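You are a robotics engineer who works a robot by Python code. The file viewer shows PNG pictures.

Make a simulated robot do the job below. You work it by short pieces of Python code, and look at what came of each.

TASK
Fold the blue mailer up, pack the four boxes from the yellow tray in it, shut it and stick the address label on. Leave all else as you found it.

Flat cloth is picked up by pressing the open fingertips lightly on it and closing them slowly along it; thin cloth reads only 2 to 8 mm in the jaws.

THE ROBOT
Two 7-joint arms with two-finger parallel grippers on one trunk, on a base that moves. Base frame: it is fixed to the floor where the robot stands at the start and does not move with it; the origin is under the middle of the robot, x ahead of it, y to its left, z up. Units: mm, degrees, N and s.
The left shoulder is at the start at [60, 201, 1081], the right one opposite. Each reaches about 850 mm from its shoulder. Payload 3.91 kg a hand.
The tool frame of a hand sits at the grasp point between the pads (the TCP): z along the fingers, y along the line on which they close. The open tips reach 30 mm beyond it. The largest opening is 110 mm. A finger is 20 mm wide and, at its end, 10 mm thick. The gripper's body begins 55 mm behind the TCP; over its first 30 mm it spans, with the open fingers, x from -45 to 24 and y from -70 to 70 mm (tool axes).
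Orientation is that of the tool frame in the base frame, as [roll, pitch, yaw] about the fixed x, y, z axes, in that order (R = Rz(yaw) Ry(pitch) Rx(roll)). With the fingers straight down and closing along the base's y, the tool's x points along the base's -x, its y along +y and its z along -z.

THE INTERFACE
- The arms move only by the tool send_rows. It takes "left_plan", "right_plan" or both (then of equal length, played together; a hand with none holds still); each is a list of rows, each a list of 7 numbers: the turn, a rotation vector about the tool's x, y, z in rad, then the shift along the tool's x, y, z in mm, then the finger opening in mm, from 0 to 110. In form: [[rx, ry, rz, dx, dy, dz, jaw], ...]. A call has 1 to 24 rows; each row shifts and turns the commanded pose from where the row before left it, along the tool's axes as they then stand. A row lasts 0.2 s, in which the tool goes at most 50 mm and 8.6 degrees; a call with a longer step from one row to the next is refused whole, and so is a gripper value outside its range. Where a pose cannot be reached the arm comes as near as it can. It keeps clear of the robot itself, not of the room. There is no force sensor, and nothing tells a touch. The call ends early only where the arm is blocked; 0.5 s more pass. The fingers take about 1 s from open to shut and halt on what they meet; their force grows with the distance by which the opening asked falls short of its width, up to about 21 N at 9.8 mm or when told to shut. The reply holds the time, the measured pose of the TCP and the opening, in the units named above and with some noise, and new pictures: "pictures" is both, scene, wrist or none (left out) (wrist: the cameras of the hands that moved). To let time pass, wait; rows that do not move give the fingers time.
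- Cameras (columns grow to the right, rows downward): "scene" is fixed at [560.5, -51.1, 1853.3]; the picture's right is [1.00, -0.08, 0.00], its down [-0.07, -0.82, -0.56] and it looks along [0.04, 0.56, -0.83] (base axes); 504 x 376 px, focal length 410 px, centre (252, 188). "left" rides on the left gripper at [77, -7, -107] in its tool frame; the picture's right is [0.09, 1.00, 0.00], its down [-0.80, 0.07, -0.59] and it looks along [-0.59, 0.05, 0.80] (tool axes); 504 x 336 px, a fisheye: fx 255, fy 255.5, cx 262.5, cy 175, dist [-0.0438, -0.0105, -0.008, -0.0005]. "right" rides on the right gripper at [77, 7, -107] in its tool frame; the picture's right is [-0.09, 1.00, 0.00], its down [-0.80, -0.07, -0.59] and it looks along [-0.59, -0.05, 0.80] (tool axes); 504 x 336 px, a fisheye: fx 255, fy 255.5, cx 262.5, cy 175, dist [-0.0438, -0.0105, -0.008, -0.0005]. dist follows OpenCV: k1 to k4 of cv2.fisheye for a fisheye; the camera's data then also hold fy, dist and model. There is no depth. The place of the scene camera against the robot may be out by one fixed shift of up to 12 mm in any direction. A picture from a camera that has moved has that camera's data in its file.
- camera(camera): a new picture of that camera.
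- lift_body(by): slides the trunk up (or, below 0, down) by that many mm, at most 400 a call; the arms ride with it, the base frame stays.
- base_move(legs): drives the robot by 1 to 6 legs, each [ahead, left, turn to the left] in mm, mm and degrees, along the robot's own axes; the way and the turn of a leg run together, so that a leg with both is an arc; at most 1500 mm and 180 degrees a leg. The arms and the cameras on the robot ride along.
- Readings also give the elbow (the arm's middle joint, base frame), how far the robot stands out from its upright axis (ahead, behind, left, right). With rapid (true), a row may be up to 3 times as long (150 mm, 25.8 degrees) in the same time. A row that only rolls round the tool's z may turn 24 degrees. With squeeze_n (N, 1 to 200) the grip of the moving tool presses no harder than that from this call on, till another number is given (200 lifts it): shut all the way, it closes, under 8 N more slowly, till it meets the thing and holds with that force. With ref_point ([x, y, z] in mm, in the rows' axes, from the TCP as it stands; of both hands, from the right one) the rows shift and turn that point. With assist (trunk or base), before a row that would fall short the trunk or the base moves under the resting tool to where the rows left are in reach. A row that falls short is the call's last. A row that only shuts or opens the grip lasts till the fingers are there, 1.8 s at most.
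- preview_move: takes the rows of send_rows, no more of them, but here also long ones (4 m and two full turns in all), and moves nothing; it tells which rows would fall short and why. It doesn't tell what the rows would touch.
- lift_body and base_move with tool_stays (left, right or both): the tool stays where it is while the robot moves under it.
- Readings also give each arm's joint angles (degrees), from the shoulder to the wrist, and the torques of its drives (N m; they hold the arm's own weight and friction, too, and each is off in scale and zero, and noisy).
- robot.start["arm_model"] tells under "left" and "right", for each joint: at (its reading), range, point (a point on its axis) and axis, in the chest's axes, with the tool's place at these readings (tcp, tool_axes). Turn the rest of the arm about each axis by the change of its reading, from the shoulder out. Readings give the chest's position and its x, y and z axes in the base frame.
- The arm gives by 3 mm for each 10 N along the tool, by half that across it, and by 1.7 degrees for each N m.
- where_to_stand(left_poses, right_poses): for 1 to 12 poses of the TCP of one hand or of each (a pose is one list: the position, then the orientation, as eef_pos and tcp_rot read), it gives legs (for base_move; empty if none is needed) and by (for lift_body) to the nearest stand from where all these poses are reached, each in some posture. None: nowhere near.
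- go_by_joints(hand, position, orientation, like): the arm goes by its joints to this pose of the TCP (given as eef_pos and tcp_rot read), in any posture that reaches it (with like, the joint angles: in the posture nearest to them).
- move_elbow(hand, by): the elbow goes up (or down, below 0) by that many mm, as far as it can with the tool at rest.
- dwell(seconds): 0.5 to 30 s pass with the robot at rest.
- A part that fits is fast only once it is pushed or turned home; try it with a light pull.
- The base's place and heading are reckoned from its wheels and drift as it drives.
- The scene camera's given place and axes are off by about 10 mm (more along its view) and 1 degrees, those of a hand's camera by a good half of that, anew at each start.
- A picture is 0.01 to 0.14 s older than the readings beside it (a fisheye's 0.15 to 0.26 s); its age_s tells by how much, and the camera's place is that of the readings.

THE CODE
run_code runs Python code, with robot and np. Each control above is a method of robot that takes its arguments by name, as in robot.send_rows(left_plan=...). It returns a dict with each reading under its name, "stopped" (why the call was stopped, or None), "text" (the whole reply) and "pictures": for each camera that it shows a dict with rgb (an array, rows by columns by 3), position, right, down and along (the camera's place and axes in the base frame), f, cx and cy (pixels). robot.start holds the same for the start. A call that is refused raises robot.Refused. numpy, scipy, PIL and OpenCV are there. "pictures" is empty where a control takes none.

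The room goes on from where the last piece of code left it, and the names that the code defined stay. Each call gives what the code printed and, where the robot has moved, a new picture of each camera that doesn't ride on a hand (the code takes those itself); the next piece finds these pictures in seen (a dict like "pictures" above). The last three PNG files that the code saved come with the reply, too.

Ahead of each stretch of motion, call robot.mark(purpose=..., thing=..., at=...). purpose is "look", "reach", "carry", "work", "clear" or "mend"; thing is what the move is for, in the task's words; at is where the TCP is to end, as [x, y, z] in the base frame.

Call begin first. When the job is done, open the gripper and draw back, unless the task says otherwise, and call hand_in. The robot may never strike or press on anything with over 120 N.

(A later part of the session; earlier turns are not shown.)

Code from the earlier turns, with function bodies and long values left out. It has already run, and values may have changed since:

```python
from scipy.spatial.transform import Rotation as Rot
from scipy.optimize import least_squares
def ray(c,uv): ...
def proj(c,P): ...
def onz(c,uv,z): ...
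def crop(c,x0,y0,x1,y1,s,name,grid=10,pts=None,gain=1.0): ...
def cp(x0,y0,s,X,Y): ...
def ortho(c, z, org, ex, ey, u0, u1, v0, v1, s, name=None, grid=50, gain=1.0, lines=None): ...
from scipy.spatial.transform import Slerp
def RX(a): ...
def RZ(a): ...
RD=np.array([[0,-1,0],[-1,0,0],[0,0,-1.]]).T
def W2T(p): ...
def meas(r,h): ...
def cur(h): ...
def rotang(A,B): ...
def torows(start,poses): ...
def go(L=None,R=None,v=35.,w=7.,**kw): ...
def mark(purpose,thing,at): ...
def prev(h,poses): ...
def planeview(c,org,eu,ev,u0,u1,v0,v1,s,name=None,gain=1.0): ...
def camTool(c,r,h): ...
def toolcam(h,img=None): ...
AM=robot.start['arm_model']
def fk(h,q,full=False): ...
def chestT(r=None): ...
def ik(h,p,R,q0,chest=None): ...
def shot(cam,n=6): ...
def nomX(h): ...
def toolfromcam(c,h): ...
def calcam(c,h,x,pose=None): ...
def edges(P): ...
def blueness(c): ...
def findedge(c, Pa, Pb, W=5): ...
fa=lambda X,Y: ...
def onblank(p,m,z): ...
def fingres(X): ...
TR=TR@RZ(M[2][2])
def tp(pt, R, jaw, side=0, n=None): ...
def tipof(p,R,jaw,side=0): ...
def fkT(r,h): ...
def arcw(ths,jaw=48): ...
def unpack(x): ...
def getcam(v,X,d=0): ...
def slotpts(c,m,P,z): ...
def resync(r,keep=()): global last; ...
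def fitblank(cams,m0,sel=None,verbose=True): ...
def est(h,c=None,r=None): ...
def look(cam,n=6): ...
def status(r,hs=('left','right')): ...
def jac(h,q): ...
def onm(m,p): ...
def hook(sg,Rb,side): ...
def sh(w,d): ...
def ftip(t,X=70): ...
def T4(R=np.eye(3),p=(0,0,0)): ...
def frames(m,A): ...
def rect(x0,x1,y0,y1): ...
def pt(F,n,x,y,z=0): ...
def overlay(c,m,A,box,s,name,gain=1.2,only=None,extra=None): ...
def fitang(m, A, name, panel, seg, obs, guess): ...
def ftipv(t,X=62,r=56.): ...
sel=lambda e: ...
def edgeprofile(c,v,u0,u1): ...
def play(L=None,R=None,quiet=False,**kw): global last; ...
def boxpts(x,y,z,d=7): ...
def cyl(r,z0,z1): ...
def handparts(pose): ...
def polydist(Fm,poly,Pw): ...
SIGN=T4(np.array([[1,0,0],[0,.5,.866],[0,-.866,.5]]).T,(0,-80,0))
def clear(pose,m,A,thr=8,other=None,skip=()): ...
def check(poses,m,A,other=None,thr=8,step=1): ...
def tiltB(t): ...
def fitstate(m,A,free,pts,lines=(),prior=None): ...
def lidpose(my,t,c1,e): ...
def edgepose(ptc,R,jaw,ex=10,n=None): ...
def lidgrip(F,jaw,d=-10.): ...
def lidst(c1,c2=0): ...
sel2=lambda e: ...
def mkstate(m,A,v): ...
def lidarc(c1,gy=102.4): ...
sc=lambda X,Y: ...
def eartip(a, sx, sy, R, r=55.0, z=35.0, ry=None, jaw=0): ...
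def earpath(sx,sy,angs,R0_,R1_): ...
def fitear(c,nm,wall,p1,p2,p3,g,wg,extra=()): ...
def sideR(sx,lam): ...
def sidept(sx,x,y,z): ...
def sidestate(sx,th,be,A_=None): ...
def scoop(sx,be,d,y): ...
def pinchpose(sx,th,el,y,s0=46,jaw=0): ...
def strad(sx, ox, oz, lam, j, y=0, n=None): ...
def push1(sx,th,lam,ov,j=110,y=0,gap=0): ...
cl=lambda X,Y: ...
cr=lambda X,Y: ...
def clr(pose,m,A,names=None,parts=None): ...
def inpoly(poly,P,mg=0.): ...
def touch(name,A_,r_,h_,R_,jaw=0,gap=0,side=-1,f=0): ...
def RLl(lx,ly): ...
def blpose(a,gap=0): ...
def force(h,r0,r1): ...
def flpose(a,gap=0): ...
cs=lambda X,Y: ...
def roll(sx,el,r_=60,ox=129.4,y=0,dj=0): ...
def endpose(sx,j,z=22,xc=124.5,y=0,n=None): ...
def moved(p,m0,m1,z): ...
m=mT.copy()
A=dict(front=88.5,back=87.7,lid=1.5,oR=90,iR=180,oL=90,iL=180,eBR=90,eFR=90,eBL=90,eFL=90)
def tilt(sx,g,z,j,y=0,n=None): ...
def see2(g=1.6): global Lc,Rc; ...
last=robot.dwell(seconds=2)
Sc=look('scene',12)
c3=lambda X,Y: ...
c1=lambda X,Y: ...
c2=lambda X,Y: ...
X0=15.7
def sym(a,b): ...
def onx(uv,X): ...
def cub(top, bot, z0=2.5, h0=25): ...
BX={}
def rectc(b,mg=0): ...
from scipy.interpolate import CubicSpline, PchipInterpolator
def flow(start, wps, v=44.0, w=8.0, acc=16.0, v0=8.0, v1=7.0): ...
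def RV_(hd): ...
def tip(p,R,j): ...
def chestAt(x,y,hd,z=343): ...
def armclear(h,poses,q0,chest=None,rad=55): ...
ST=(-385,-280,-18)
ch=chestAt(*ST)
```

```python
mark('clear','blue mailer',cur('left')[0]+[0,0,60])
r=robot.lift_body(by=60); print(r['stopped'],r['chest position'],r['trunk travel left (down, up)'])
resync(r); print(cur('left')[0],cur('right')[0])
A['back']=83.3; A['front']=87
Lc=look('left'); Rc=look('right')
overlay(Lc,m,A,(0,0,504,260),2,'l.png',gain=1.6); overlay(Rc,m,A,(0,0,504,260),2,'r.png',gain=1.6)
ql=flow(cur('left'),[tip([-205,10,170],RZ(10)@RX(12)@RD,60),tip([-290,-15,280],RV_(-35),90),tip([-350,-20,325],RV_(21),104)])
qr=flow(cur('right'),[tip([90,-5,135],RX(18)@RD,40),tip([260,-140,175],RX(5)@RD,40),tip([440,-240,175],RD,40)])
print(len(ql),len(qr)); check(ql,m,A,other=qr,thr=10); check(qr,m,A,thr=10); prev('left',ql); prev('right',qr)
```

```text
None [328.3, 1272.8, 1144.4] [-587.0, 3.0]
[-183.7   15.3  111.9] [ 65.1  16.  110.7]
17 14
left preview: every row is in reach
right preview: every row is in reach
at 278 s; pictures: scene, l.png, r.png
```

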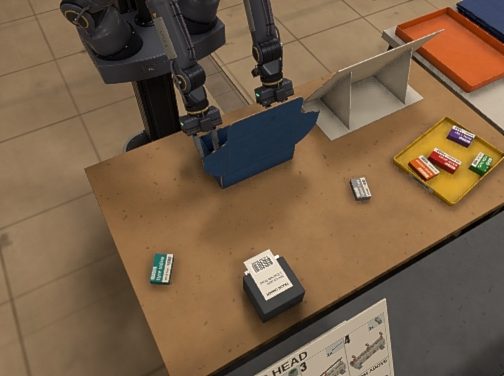

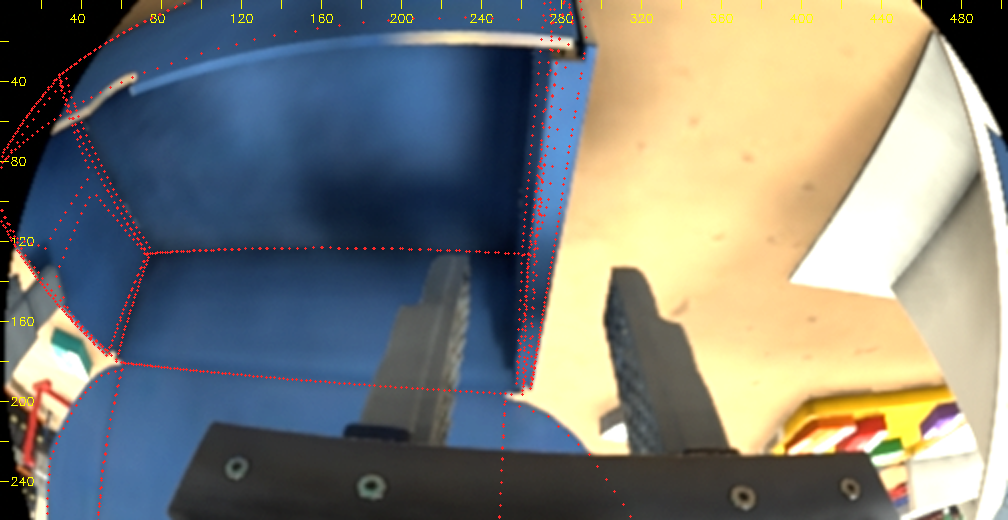

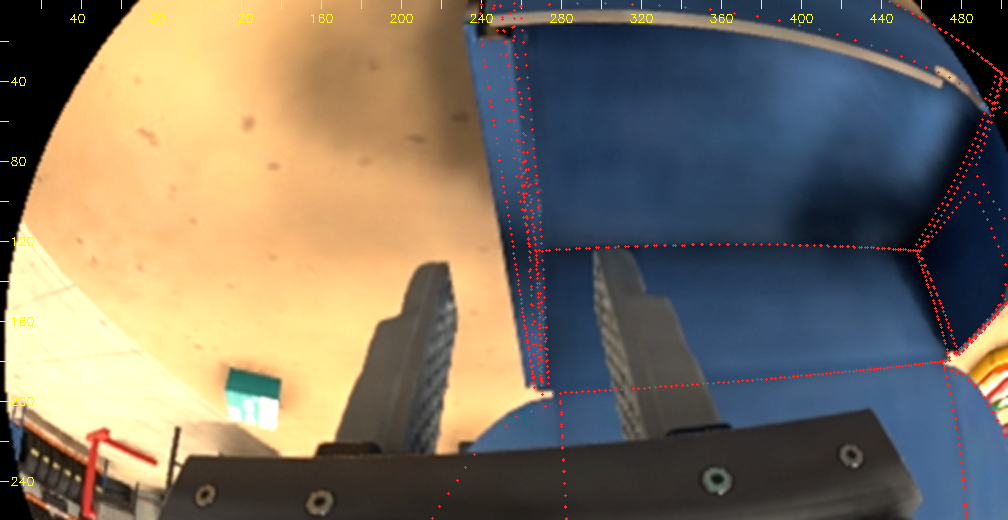

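```python
mark('reach','orange box in the yellow tray',ql[-1][0])
r=play(L=ql,R=qr)
print(W2T(np.array(r['left_elbow'])),W2T(np.array(r['right_elbow'])))
def basepose(r=None):
    r=r or last; x,y,h=r['robot x, y, heading']; p=W2T(np.array([x,y,800.])); a=TR.T@np.array([np.cos(np.radians(h)),np.sin(np.radians(h)),0]); return p[0],p[1],np.degrees(np.arctan2(-a[0],a[1]))
def leg(to):
    x,y,h=basepose(); d=RZ(-h)@np.array([to[0]-x,to[1]-y,0]); t=to[2]-h; v=RZ(-t/2)@d/np.sinc(np.radians(t)/2/np.pi); return [float(v[1]),float(-v[0]),float(t)]
print(basepose(),leg(ST))
Sc=look('scene'); Lc=look('left'); crop(Lc,0,0,504,336,2,'l.png',gain=1.3)
```

```text
left cmd [-350.  -20.  355.] err [ 0.2 -1.   0.7] rot [ 0.2 -0.1  0. ] jaw 103.5 q [-26  39 -64  72  17  78  79] tq [-5.29, -10.73, -1.9, -5.97, 0.01, 0.03, 0.03]
right cmd [ 440. -240.  205.] err [ 1.   1.  -0.8] rot [-0.1  0.3  0.4] jaw 40.3 q [  0  12 -46 120 -10  39 -36] tq [-4.02, -5.61, 0.22, -4.19, -0.07, 0.16, 0.07]
[-188.9 -282.9  626.1] [ 326.6 -396.6  655.7]
(np.float64(12.595803868919267), np.float64(-530.508740142357), np.float64(0.9104073000780869)) [189.51125703146272, 432.36349478360097, -18.910407300078088]
at 283 s; pictures: scene, l.png
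```

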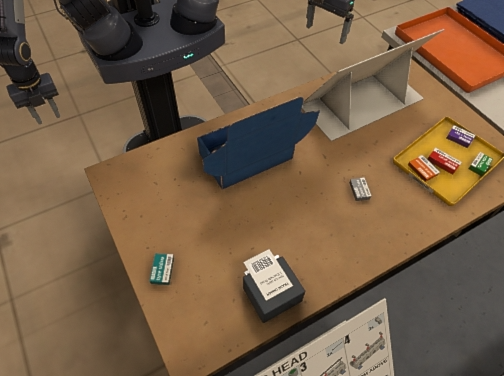

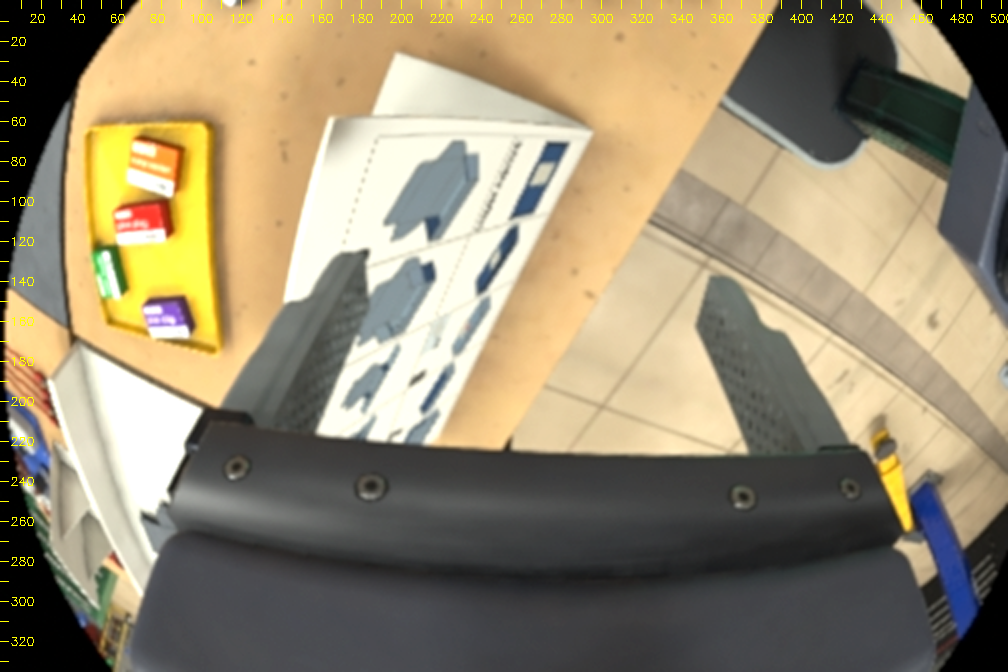

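```python
Rc=look('right'); crop(Rc,0,0,504,336,2,'r.png',gain=1.5)
Lc0=Lc; Sc0=look('scene',10)
```

```text
at 283 s; pictures: r.png
```

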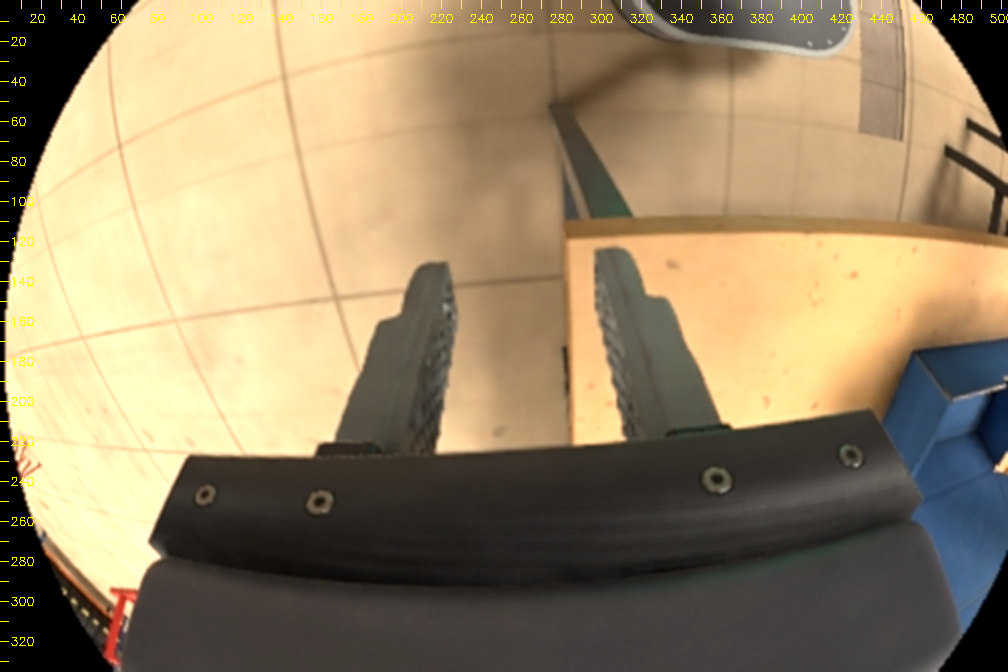

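```python
mark('reach','orange box in the yellow tray',[-572,316,355])
r=robot.base_move(legs=[leg(ST)]); print(r['stopped']); print([l for l in r['text'].split('\n') if not l.startswith(('left','right'))])
last=robot.dwell(seconds=0.5); resync(last); print(basepose(),cur('left')[0],cur('right')[0],W2T(np.array(last['left_elbow'])))
Sc=look('scene',8); Lc=look('left',8); Rc=look('right')
def cubl(b,z0=2.5): 
    t=rectc(b); return [t+[0,0,z0+b[5]],t+[0,0,z0]]
ex=sum([cubl(b,0 if k=='tray' else 2.5) for k,b in BX.items()],[])
overlay(Lc,m,A,(120,0,420,240),3,'l.png',gain=1.1,extra=ex)
overlay(Rc,m,A,(0,0,504,336),2,'r.png',gain=1.3)
```

```text
None
['time: 286.4', 'trunk travel left (down, up): [-588.0, 2.0]', 'robot x, y, heading: [798.9, 1219.9, -82.5]', 'stands out: [583.0, 287.0, 410.0, 486.0]', 'chest position: [800.4, 1215.0, 1143.1]', 'chest axes: [[0.1273, -0.9919, -0.0019], [0.9919, 0.1273, 0.0001], [0.0002, -0.0019, 1.0]]']
(np.float64(-387.8742651795793), np.float64(-280.72754830379824), np.float64(-17.58959269992191)) [-570.8  322.4  354.9] [ 108.2 -138.2  203.5] [-506.7   23.7  624.5]
at 287 s; pictures: scene, l.png, r.png
```

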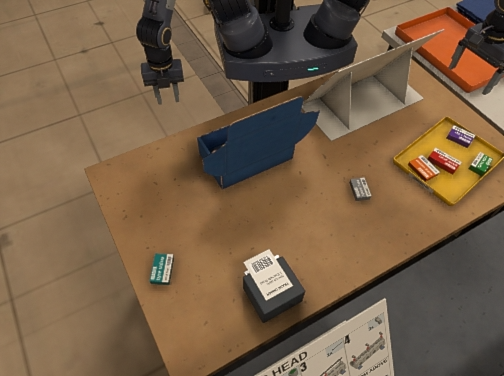

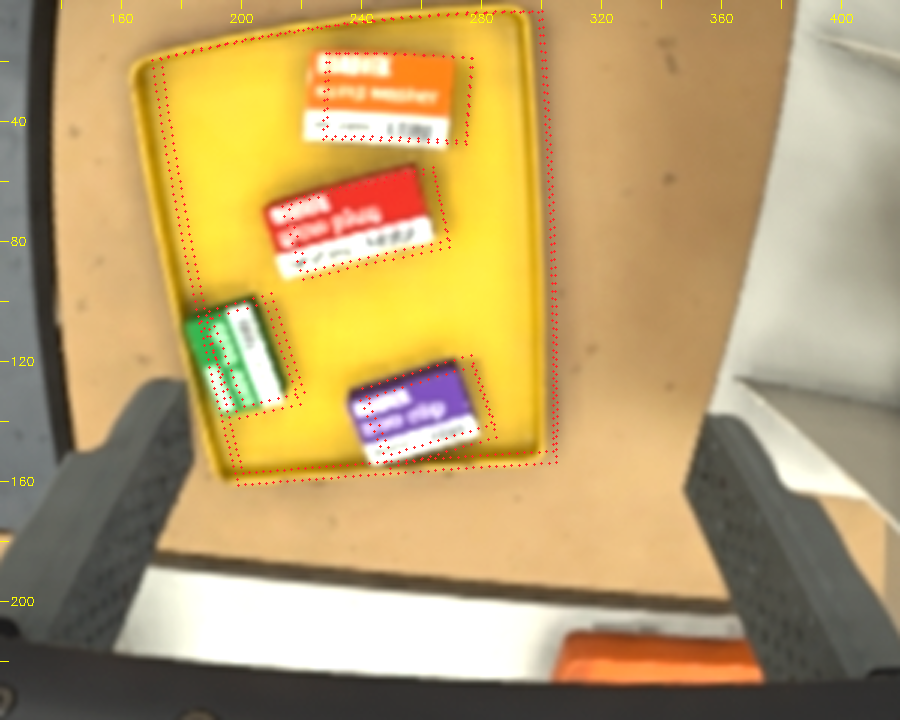

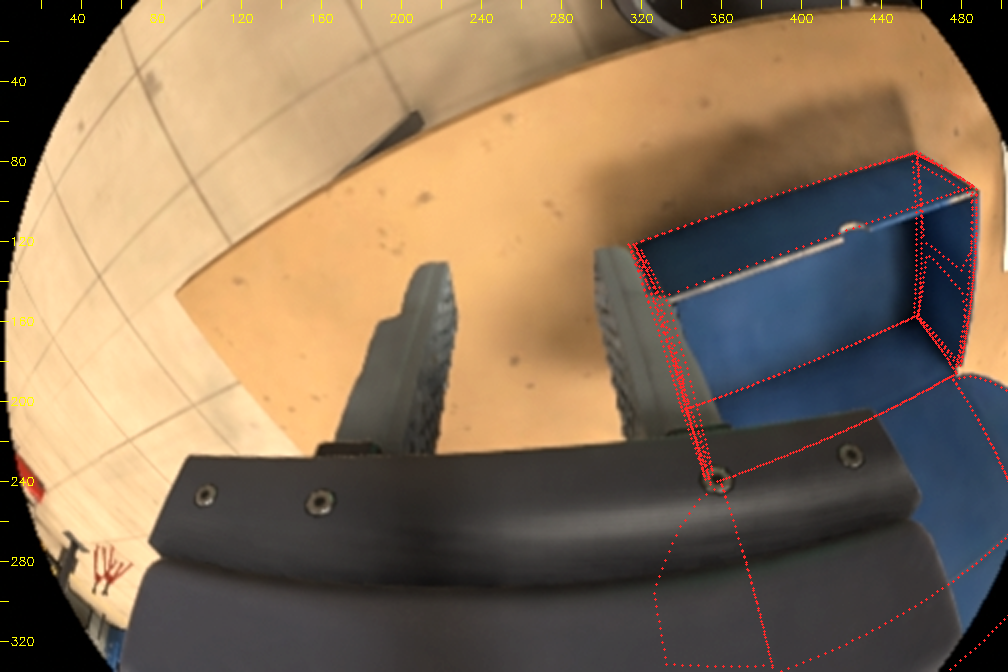

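```python
Lhi=Lc
for k in BX: BX[k][1]+=11
b=BX['orange']
ql=flow(cur('left'),[tip([b[0]-12,b[1]-8,190],RV_(3),104),tip([b[0],b[1],60],RV_(3),104)],v1=4)
mark('reach','orange box in the yellow tray',[b[0],b[1],37])
r=play(L=ql+[ql[-1]]); print(W2T(np.array(r['left_elbow'])))
Lc=look('left',8)
ex=sum([cubl(b,0 if k=='tray' else 2.5) for k,b in BX.items()],[])
overlay(Lc,m,A,(80,0,420,240),3,'l.png',gain=1.0,extra=ex)
crop(Lhi,160,0,310,170,6,'l2.png')
```

```text
left cmd [-528.2  361.3   90. ] err [-0.7  0.2 -0.3] rot [ 0.1 -0.1 -0.2] jaw 103.5 q [-10  65 -49  73  32  50  77] tq [-6.74, -17.05, -2.74, -4.43, -0.05, 0.13, -0.01]
[-468.3  127.8  494.7]
at 290 s; pictures: scene, l.png, l2.png
```

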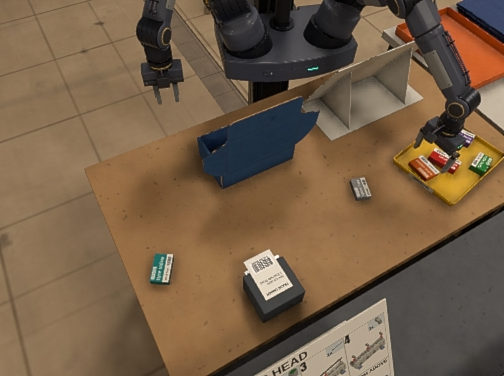

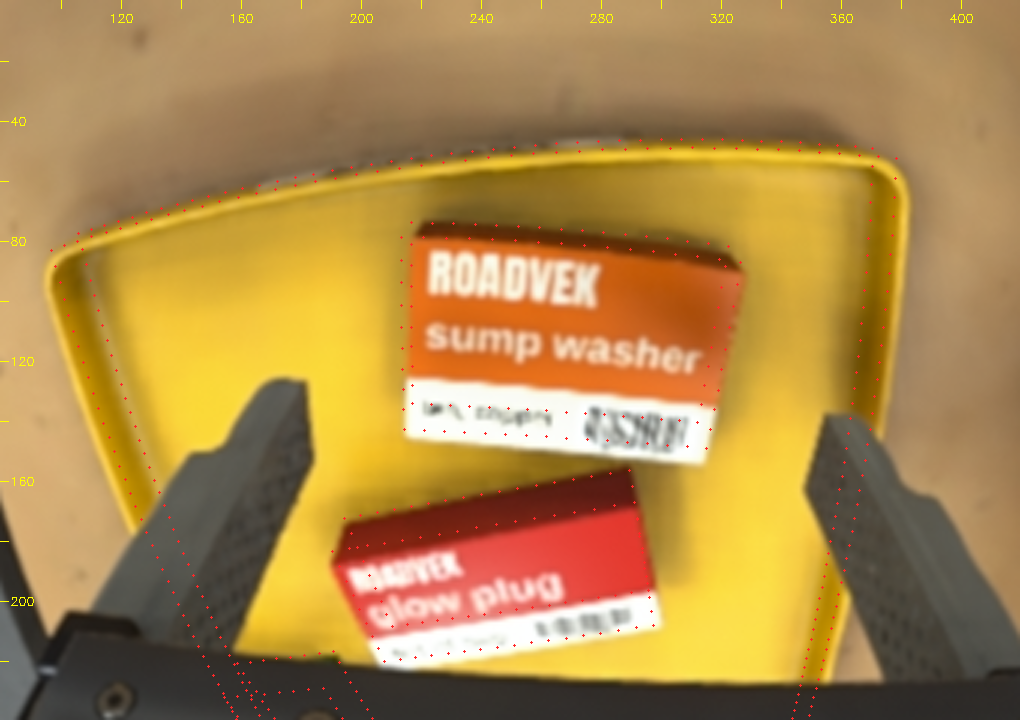

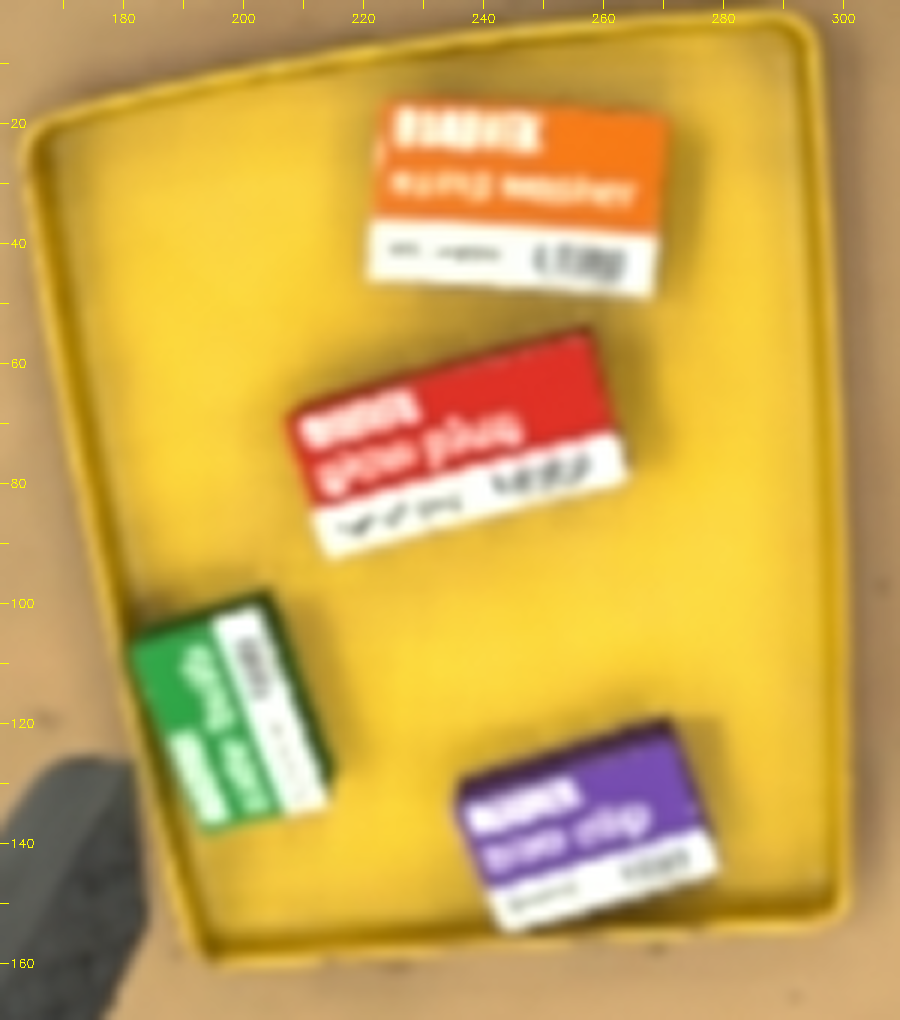

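```python
def cubfit(b0,obs,z0=2.5,pri=(50,50,50,3,3,3)):
    # obs: (camera, px, top?) ; corner index by nearest
    def cor(x,top): return rectc(x)[:4]+[0,0,z0+(x[5] if top else 0)]
    idx=[np.linalg.norm(proj(c,cor(b0,t))-np.array(u),axis=1).argmin() for c,u,t in obs]
    def f(x):
        r=[]
        for (c,u,t),i in zip(obs,idx):
            v=cor(x,t)[i]-c['position']; r+=list(np.cross(ray(c,u)[0],v)/(np.linalg.norm(v)/200))
        return np.r_[r,(x-b0)/np.array(pri)]
    s=least_squares(f,b0); print(np.round(s.x,1),np.abs(s.fun).max().round(1)); return s.x
cn=lambda X,Y:cp(80,0,3,X,Y); ch_=lambda X,Y:cp(160,0,6,X,Y)
BX['orange']=cubfit(BX['orange'],[(Lc,cn(413,238),1),(Lc,cn(745,272),1),(Lc,cn(706,465),1),(Lc,cn(405,436),1),(Lc,cn(422,220),0),(Lc,cn(727,252),0),(Lhi,ch_(383,98),1),(Lhi,ch_(668,117),1),(Lhi,ch_(654,299),1),(Lhi,ch_(366,279),1)])
BX['red']=cubfit(BX['red'],[(Lc,cn(331,566),1),(Lc,cn(640,504),1),(Lc,cn(662,625),1),(Lc,cn(342,524),0),(Lc,cn(632,466),0),(Lhi,ch_(285,412),1),(Lhi,ch_(592,330),1),(Lhi,ch_(630,480),1),(Lhi,ch_(330,562),1)])
BX['purple']=cubfit(BX['purple'],[(Lhi,ch_(454,802),1),(Lhi,ch_(676,738),1),(Lhi,ch_(722,872),1),(Lhi,ch_(502,936),1),(Lhi,ch_(458,779),0),(Lhi,ch_(670,717),0)])
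BX['green']=cubfit(BX['green'],[(Lhi,ch_(128,648),1),(Lhi,ch_(258,602),1),(Lhi,ch_(330,808),1),(Lhi,ch_(203,836),1),(Lhi,ch_(270,588),0),(Lhi,ch_(338,782),0)])
def carry(start,hd0,xy,hd1,j,zend=7.5):
    p0=start[0]+30*start[1][:,2]; e=onm(m,[xy[0],xy[1],0]); H=lambda t:RV_(hd0+(hd1-hd0)*t)
    return flow(start,[tip([p0[0]+3,p0[1]-2,55],H(0),j),tip([0.55*p0[0]+0.45*-300,0.6*p0[1]+0.4*150,205],H(.3),j),tip([-285,112,265],H(.7),j),tip([0.7*e[0]+0.3*-230,0.7*e[1]+0.3*25,215],H(.97),j),tip([e[0],e[1],100],H(1),j),tip([e[0],e[1],zend],H(1),j)],v1=4)
b=BX['orange']; g=tip([b[0],b[1],7],RV_(b[2]-90),0)
qc=carry(g,b[2]-90,(-50,-28),-90,0)
print(len(qc)); check([(p,R_,80) for p,R_,j in qc],m,A,other=[cur('right')],thr=18)
print([x[0] for x in armclear('left',qc[::2],np.array(last['left_joint angles']))[0]])
prev('left',[g]+qc)
```

```text
[-529.4  360.3   91.1   79.3   54.2   17.1] 0.9
[-606.8  370.7  110.3   91.7   46.5   19.9] 1.1
[-733.4  319.9  114.    75.    52.6   17.5] 0.5
[-702.9  437.9 -160.4   72.4   44.8   18. ] 0.5
23
11 ['f+-SIGN 16']
20 ['f+-sL 16', 'f+-iL 15']
21 ['f+-base 16', 'f+-sL 16', 'f+-iL 13', 'f--base 16']
22 ['f+-base 5', 'f+-sL 16', 'f+-iL 13', 'f--base 5', 'body-eFL 17', 'body-oL 16', 'body-sL 12', 'body-iL 14']
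[109, 139, 166, 183, 185, 185, 185, 185, 185, 185, 169, 160]
left preview: every row is in reach
at 290 s; pictures: scene
```

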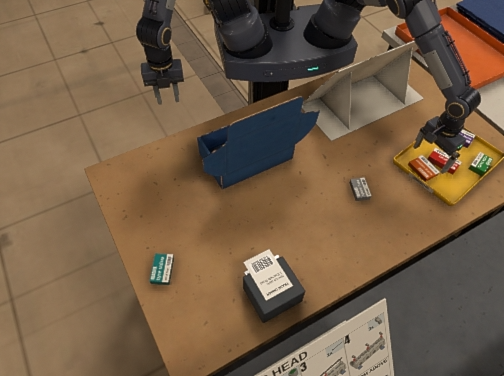

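```python
def carry(start,hd0,xy,hd1,j,zend=7.0):
    p0=start[0]+30*start[1][:,2]; e=onm(m,[xy[0],xy[1],0]); H=lambda t:RV_(hd0+(hd1-hd0)*t)
    return flow(start,[tip([p0[0]+3,p0[1]-2,55],H(0),j),tip([0.55*p0[0]+0.45*-290,0.6*p0[1]+0.4*180,210],H(.3),j),tip([-268,122,272],H(.7),j),tip([0.7*e[0]+0.3*-215,0.7*e[1]+0.3*20,220],H(.97),j),tip([e[0],e[1],100],H(1),j),tip([e[0],e[1],zend],H(1),j)],v1=4)
def grab(nm,hd,jopen):
    b=BX[nm]; g=tip([b[0],b[1],7.5],RV_(hd),jopen)
    mark('reach',nm+' box in the yellow tray',g[0])
    play(L=flow(cur('left'),[g],v=24,v1=4),quiet=True)
    return play(L=[(g[0],g[1],0)],squeeze_n=15)
b=BX['orange']; r=grab('orange',b[2]-90,104)
qc=carry(cur('left'),b[2]-90,(-48,-28),-90,0)
check([(p,R_,80) for p,R_,j in qc[:-4]],m,A,other=[cur('right')],thr=25)
Lc=look('left'); crop(Lc,80,0,420,240,3,'l.png')
```

```text
left cmd [-529.4  360.3   37.5] err [0.2 0.1 0.1] rot [0.1 0.1 0.2] jaw 79.2 q [ -6  71 -46  71  33  46  75] tq [-6.5, -16.94, -2.03, -3.33, 0.06, 0.16, -0.04]
at 292 s; pictures: scene, l.png
```

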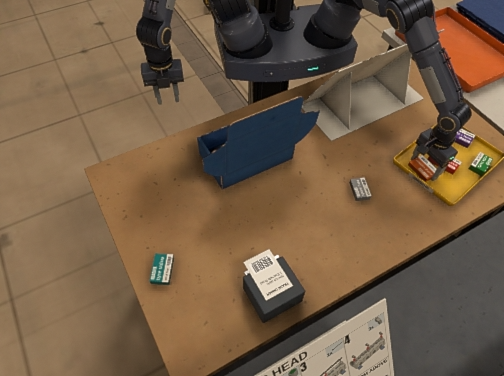

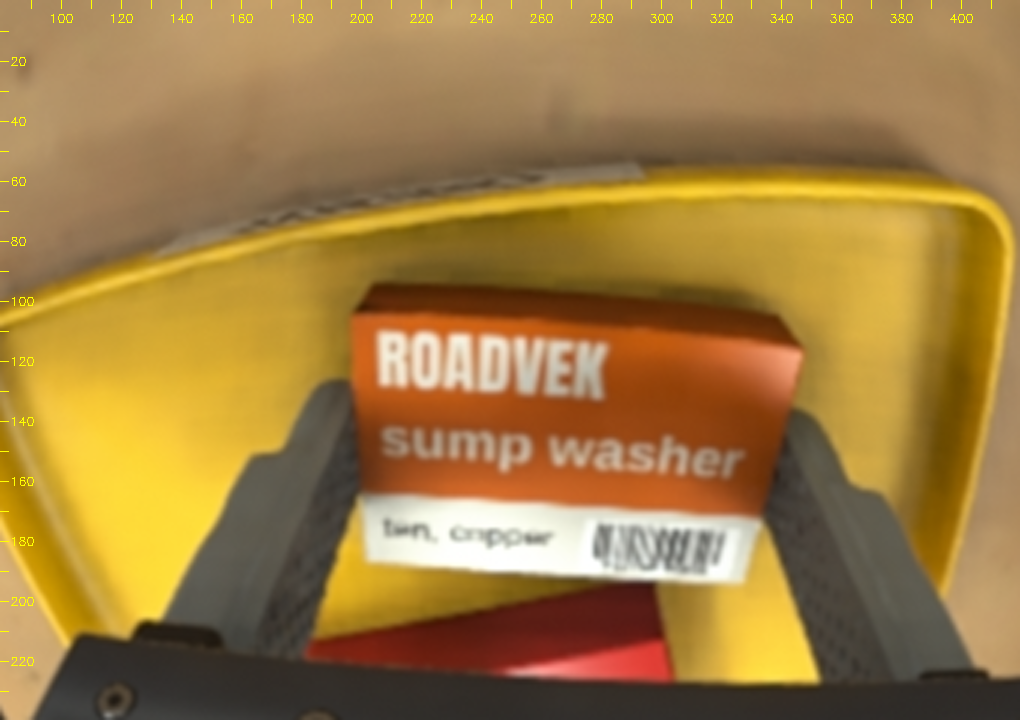

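```python
mark('carry','orange box into the blue mailer',qc[-1][0])
r=play(L=qc+[qc[-1]]); print(W2T(np.array(r['left_elbow'])))
Lc=look('left'); overlay(Lc,m,A,(0,0,504,260),2,'l.png',gain=1.4)
```

```text
left cmd [-108.    2.   37.] err [0.3 1.9 0. ] rot [-0.1 -0.   0.1] jaw 79.2 q [-63  81 -22  83  19  36  57] tq [-3.58, -18.4, -1.38, -3.62, 0.0, 0.0, 0.04]
[-263.2  -95.8  497.6]
at 297 s; pictures: scene, l.png
```

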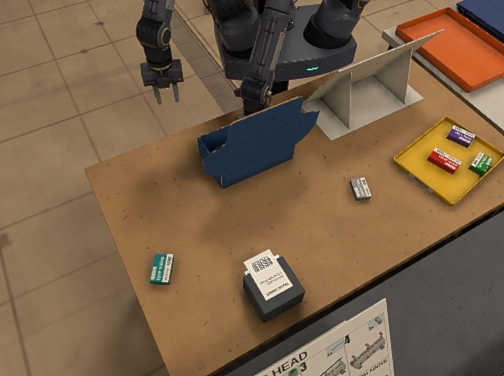

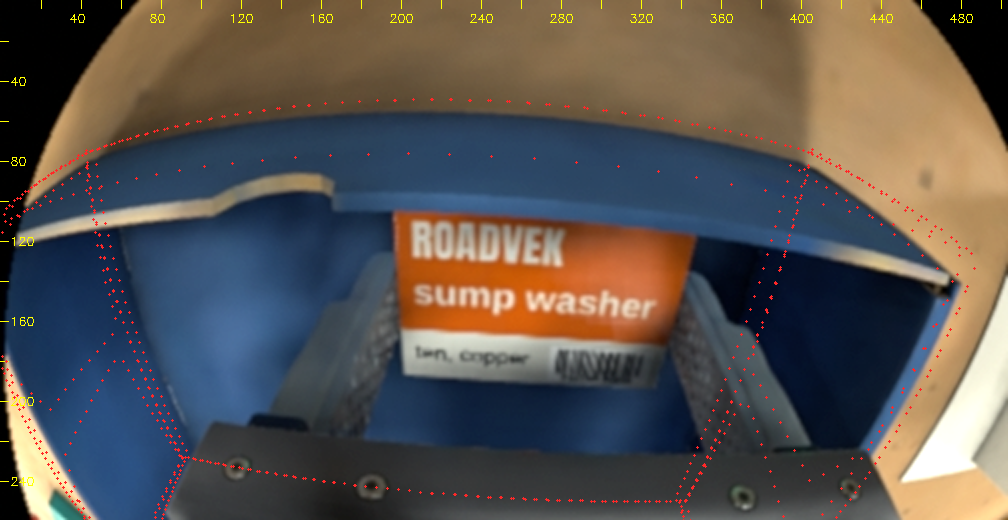

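```python
def fetch(hd0,nm,hd1,jrel,jopen,zend=7.5):
    b=BX[nm]; s=cur('left'); e=s[0]; H=lambda t:RV_(hd0+(hd1-hd0)*t)
    return flow((s[0],s[1],jrel),[tip([e[0],e[1],100],H(0),jrel),tip([0.7*e[0]+0.3*-215,0.7*e[1]+0.3*20,215],H(.03),jrel),tip([-268,122,265],H(.3),jopen),tip([0.55*b[0]+0.45*-290,0.6*b[1]+0.4*180,205],H(.7),jopen),tip([b[0]+2,b[1]-1,60],H(1),jopen)]+([tip([b[0],b[1],zend],H(1),jopen)] if zend<55 else []),v1=4)
def release(j,nm):
    s=cur('left'); mark('clear',nm+' box',s[0]+[0,0,93]); return play(L=[(s[0],s[1],j)],quiet=True)
m=np.array([-59.,33.5,0])
b=BX['red']; hd=b[2]-180
qf=fetch(-90,'red',hd,92,70)
check(qf[3:-3],m,A,other=[cur('right')],thr=20); print([x[0] for x in armclear('left',qf[::3],np.array(last['left_joint angles']))[0]])
release(92,'orange')
mark('reach','red box in the yellow tray',qf[-1][0])
r=play(L=qf,quiet=True); g=qf[-1]
r=play(L=[(g[0],g[1],0)]); print(W2T(np.array(r['left_elbow'])))
Lc=look('left',8); ex=sum([cubl(b,0 if k=='tray' else 2.5) for k,b in BX.items() if k!='orange'],[])
overlay(Lc,m,A,(0,0,504,260),2,'l.png',gain=1.0,extra=ex)
```

```text
[166, 185, 185, 185, 185, 182, 160, 118]
left cmd [-606.8  370.7   37.5] err [-0.8  1.1  0.8] rot [-0.2  0.1 -0. ] jaw 45.6 q [  8  65 -33  67  16  45   6] tq [-6.75, -17.11, -1.12, -3.87, 0.03, -0.16, 0.03]
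[-548.8  157.5  461.3]
at 306 s; pictures: scene, l.png
```

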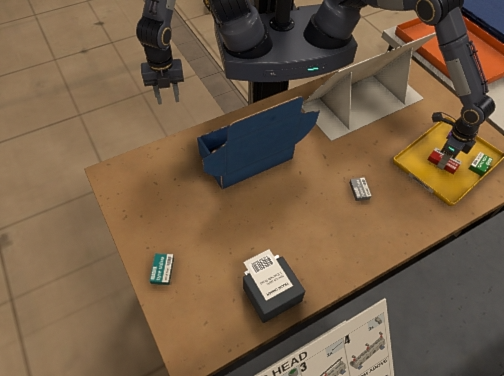

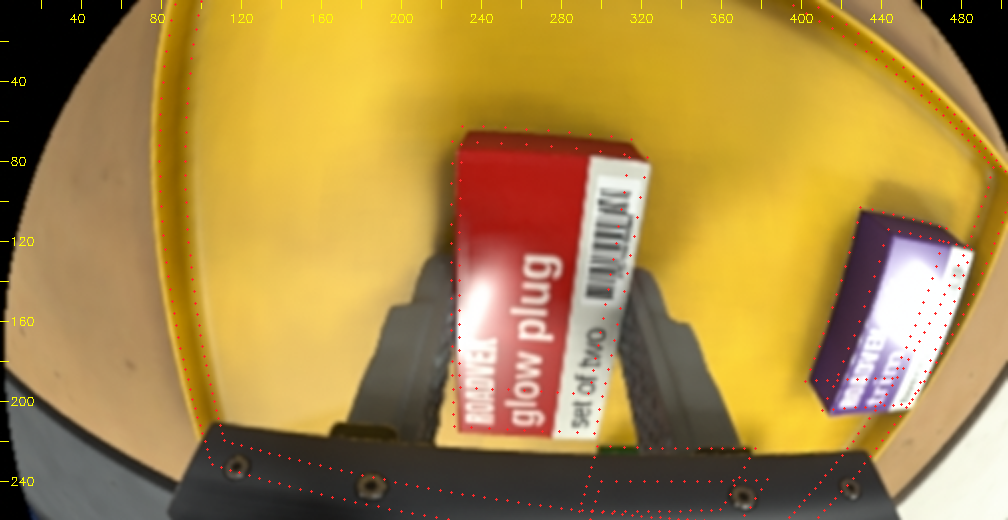

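```python
qc=carry(cur('left'),hd,(53,-30),-180,0,7.2)
check([(p,R_,46) for p,R_,j in qc[:-4]],m,A,other=[cur('right')],thr=25); print('-'); check([(p,R_,60) for p,R_,j in qc[-4:]],m,A,other=[cur('right')],thr=10)
prev('left',qc)
mark('carry','red box into the blue mailer',qc[-1][0])
r=play(L=qc+[qc[-1]]); print(W2T(np.array(r['left_elbow'])))
Lc=look('left'); overlay(Lc,m,A,(0,0,504,260),2,'l.png',gain=1.4)
```

```text
21 ['HAND 23']
-
2 ['f--front 9']
3 ['f+-base 5', 'f--base 5', 'f--front 8']
left preview: every row is in reach
left cmd [-6.   3.5 37.2] err [-1.6  1.1  0.9] rot [0.  0.  0.1] jaw 45.6 q [-55  91  -6  53  -7  53 -13] tq [-4.23, -20.86, 0.34, -4.85, 0.01, -0.03, -0.02]
[-251.   -52.3  431.1]
at 312 s; pictures: scene, l.png
```

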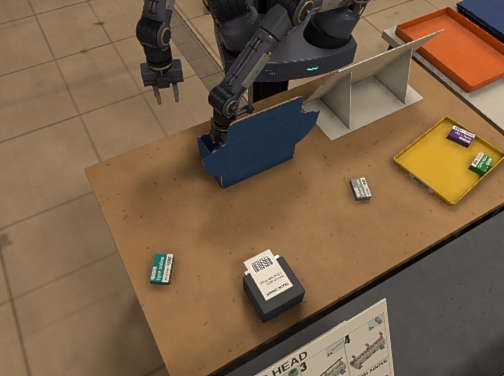

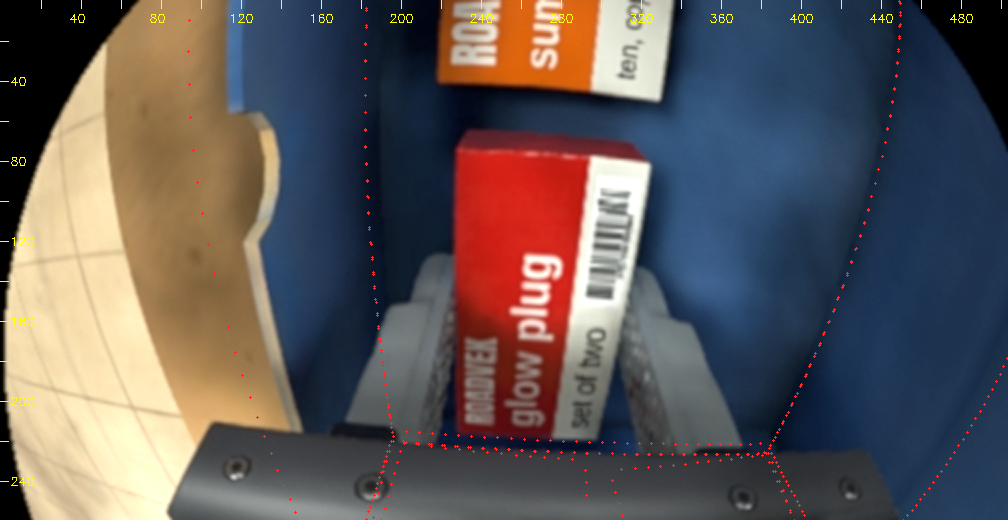

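```python
m=np.array([-59.,35,0]); A['front']=90
b=BX['purple']; hd=b[2]-90
qf=fetch(-180,'purple',hd,57,98); print(len(qf))
check(qf[3:-3],m,A,other=[cur('right')],thr=20); print([x[0] for x in armclear('left',qf[::3],np.array(last['left_joint angles']))[0]])
qf2=fetch(-180,'purple',hd-180,57,98); print(len(qf2))
q_=np.array(last['left_joint angles'])
for q in(qf,qf2): print(np.round(armclear('left',q[::2],q_)[1]))
```

```text
34
0 ['HAND 25']
[162, 185, 185, 185, 185, 185, 185, 185, 180, 161, 129, 102]
27
[ 13.  62. -49.  74.  37.  46.  71.]
[ 29.  55. -18.  74.  -1.  40. -85.]
at 312 s; pictures: none, as the robot has not moved
```

```python
qf=qf2; hd=hd-180
check(qf[3:-3],m,A,other=[cur('right')],thr=20)
release(57,'red')
mark('reach','purple box in the yellow tray',qf[-1][0])
r=play(L=qf,quiet=True); g=qf[-1]
r=play(L=[(g[0],g[1],0)]); print(W2T(np.array(r['left_elbow'])))
Lc=look('left',8); ex=sum([cubl(b,0 if k=='tray' else 2.5) for k,b in BX.items() if k in('purple','green','tray')],[])
overlay(Lc,m,A,(0,0,504,260),2,'l.png',gain=1.0,extra=ex)
```

```text
0 ['HAND 27']
left cmd [-733.4  319.9   37.5] err [0.1 0.  0.5] rot [-0.2 -0.1 -0. ] jaw 73.5 q [ 28  55 -20  74   1  41 -87] tq [-5.98, -16.34, -0.33, -3.05, -0.05, 0.07, 0.07]
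[-662.2  130.9  479.9]
at 322 s; pictures: scene, l.png
```

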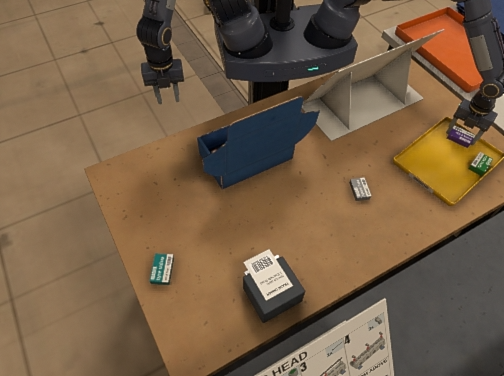

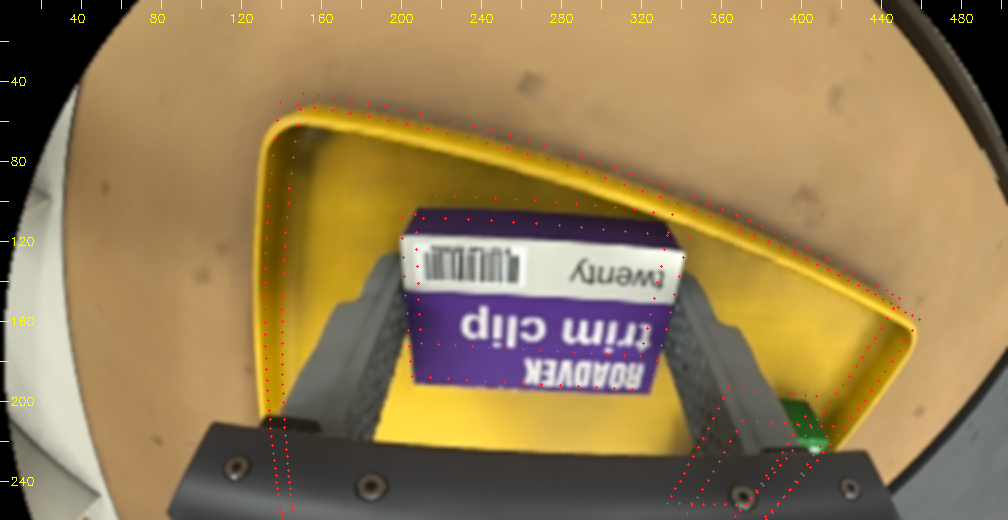

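```python
qc=carry(cur('left'),hd,(-49,30),-90,0,7.2)
check([(p,R_,74) for p,R_,j in qc[:-4]],m,A,other=[cur('right')],thr=20); print('-'); check([(p,R_,86) for p,R_,j in qc[-4:]],m,A,other=[cur('right')],thr=10)
print([x[0] for x in armclear('left',qc[::3],np.array(last['left_joint angles']))[0]])
prev('left',qc)
```

```text
-
3 ['f+-base 5', 'f--base 5']
[123, 162, 180, 184, 184, 184, 184, 165, 136]
left preview: every row is in reach
at 322 s; pictures: scene
```

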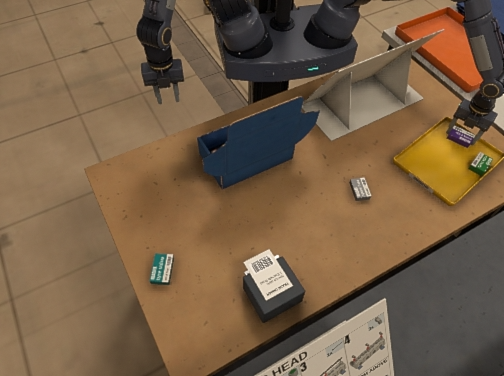

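```python
mark('carry','purple box into the blue mailer',qc[-1][0])
r=play(L=qc+[qc[-1]])
Lc=look('left'); overlay(Lc,m,A,(0,0,504,260),2,'l.png',gain=1.6)
b=BX['green']; b[0]+=2; hd=b[2]+90
qf=fetch(-90,'green',hd,86,98,60); print(len(qf),hd)
check(qf[3:],m,A,other=[cur('right')],thr=20); print([x[0] for x in armclear('left',qf[::3],np.array(last['left_joint angles']))[0]]); prev('left',qf+[tip([b[0],b[1],7],RV_(hd),98)])
```

```text
left cmd [-108.    65.    37.2] err [-0.7  1.6  0. ] rot [-0.1 -0.2  0. ] jaw 73.5 q [-56  82 -23  76  16  40  53] tq [-5.02, -18.44, -1.11, -3.67, 0.1, 0.07, 0.04]
24 -70.4497115194068
[142, 184, 184, 184, 185, 178, 152, 102]
left preview: every row is in reach
at 329 s; pictures: scene, l.png
```

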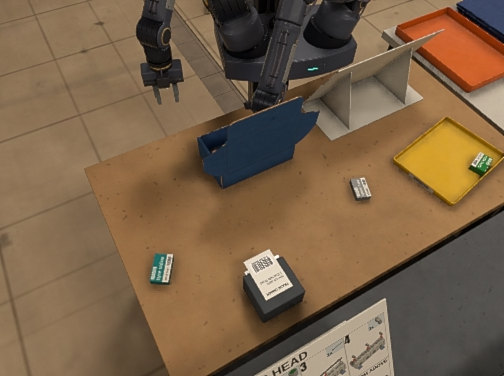

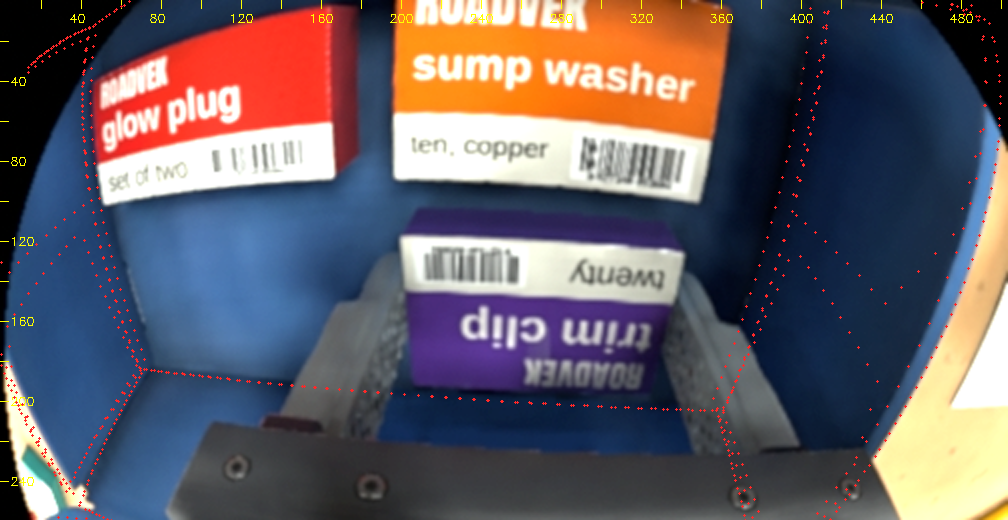

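```python
release(86,'purple')
mark('reach','green box in the yellow tray',qf[-1][0]+[0,0,-52])
r=play(L=qf+[qf[-1]]); print(W2T(np.array(r['left_elbow'])))
Lc=look('left',8); ex=sum([cubl(b,0 if k=='tray' else 2.5) for k,b in BX.items() if k in('green','tray')],[])
overlay(Lc,m,A,(150,20,390,230),4,'l.png',gain=1.0,extra=ex)
```

```text
left cmd [-698.9  436.9   90. ] err [-0.7  1.4 -0.7] rot [-0.2 -0.2  0.1] jaw 97.7 q [ 21  69 -34  38  16  67   1] tq [-7.48, -20.63, -1.24, -5.32, -0.04, -0.07, 0.0]
[-611.8  166.3  423.4]
at 336 s; pictures: scene, l.png
```

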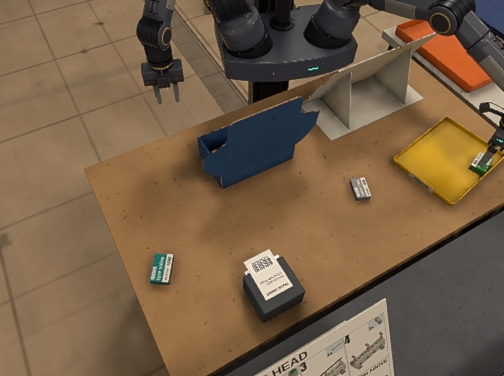

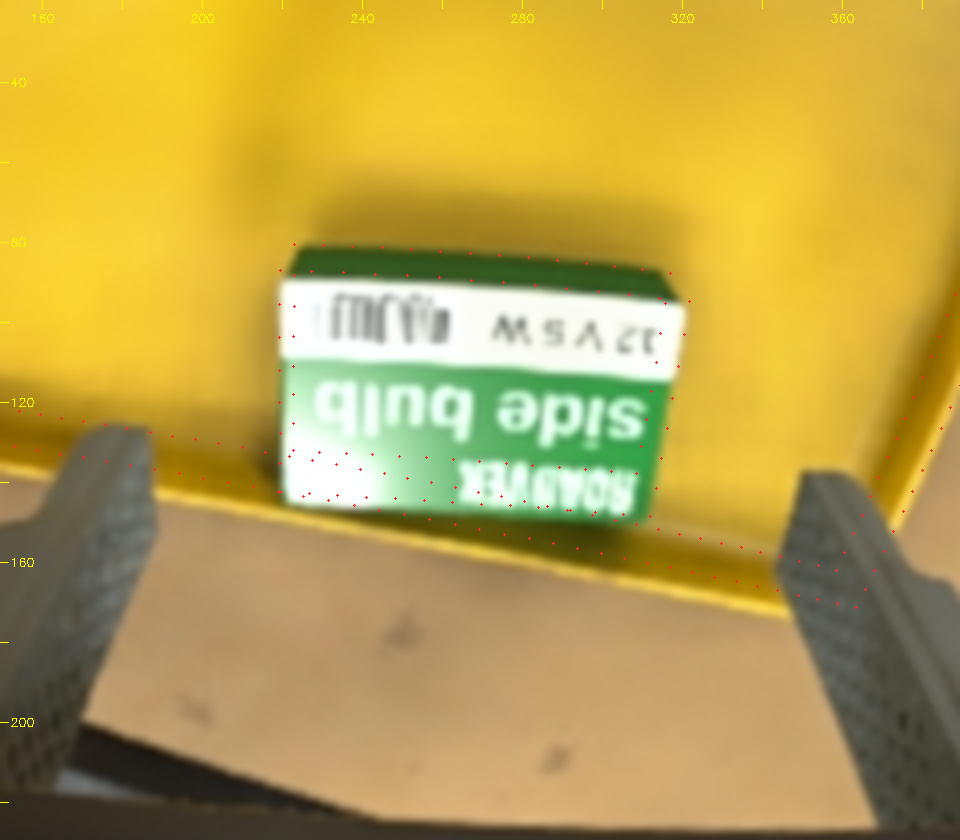

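```python
r=grab('green',hd,98); print(W2T(np.array(r['left_elbow'])))
assert 66<r['left_gripper_width']<78
qc=carry(cur('left'),hd,(52,29),-90,0,7.2)
check([(p,R_,72) for p,R_,j in qc[:-4]],m,A,other=[cur('right')],thr=20); print('-'); check([(p,R_,84) for p,R_,j in qc[-4:]],m,A,other=[cur('right')],thr=10)
prev('left',qc)
mark('carry','green box into the blue mailer',qc[-1][0])
r=play(L=qc+[qc[-1]])
Lc=look('left'); overlay(Lc,m,A,(0,0,504,260),2,'l.png',gain=1.6)
```

```text
left cmd [-700.9  437.9   37.5] err [-0.5  1.   0.5] rot [-0.1 -0.2  0.1] jaw 68.5 q [ 24  74 -33  35  16  64   1] tq [-7.19, -20.97, -0.86, -5.25, 0.04, 0.0, -0.01]
[-616.1  172.6  384.8]
-
2 ['f--iR 9']
3 ['f+-base 5', 'f--base 5', 'f--iR 9']
left preview: every row is in reach
left cmd [-7.  64.  37.2] err [ 1.   1.6 -0.1] rot [ 0.1 -0.1  0.3] jaw 68.5 q [-56  96 -26  44  16  58  62] tq [-5.11, -21.26, -1.23, -5.01, 0.0, 0.04, 0.0]
at 347 s; pictures: scene, l.png
```

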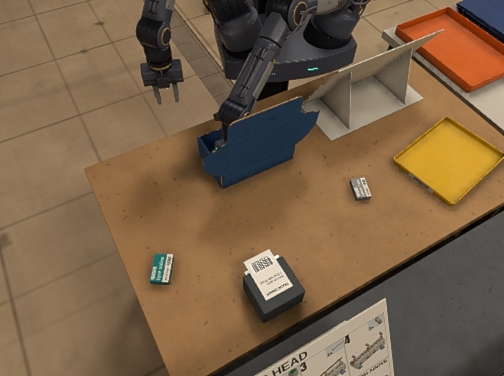

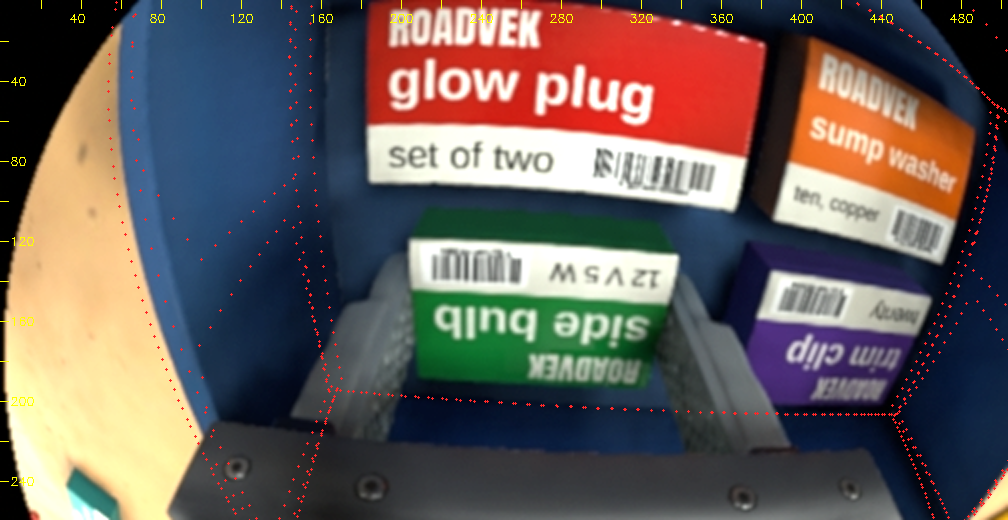

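```python
Sc=look('scene',12); crop(Sc,230,240,320,330,11,'s.png',gain=1.3)
```

```text
at 347 s; pictures: s.png
```

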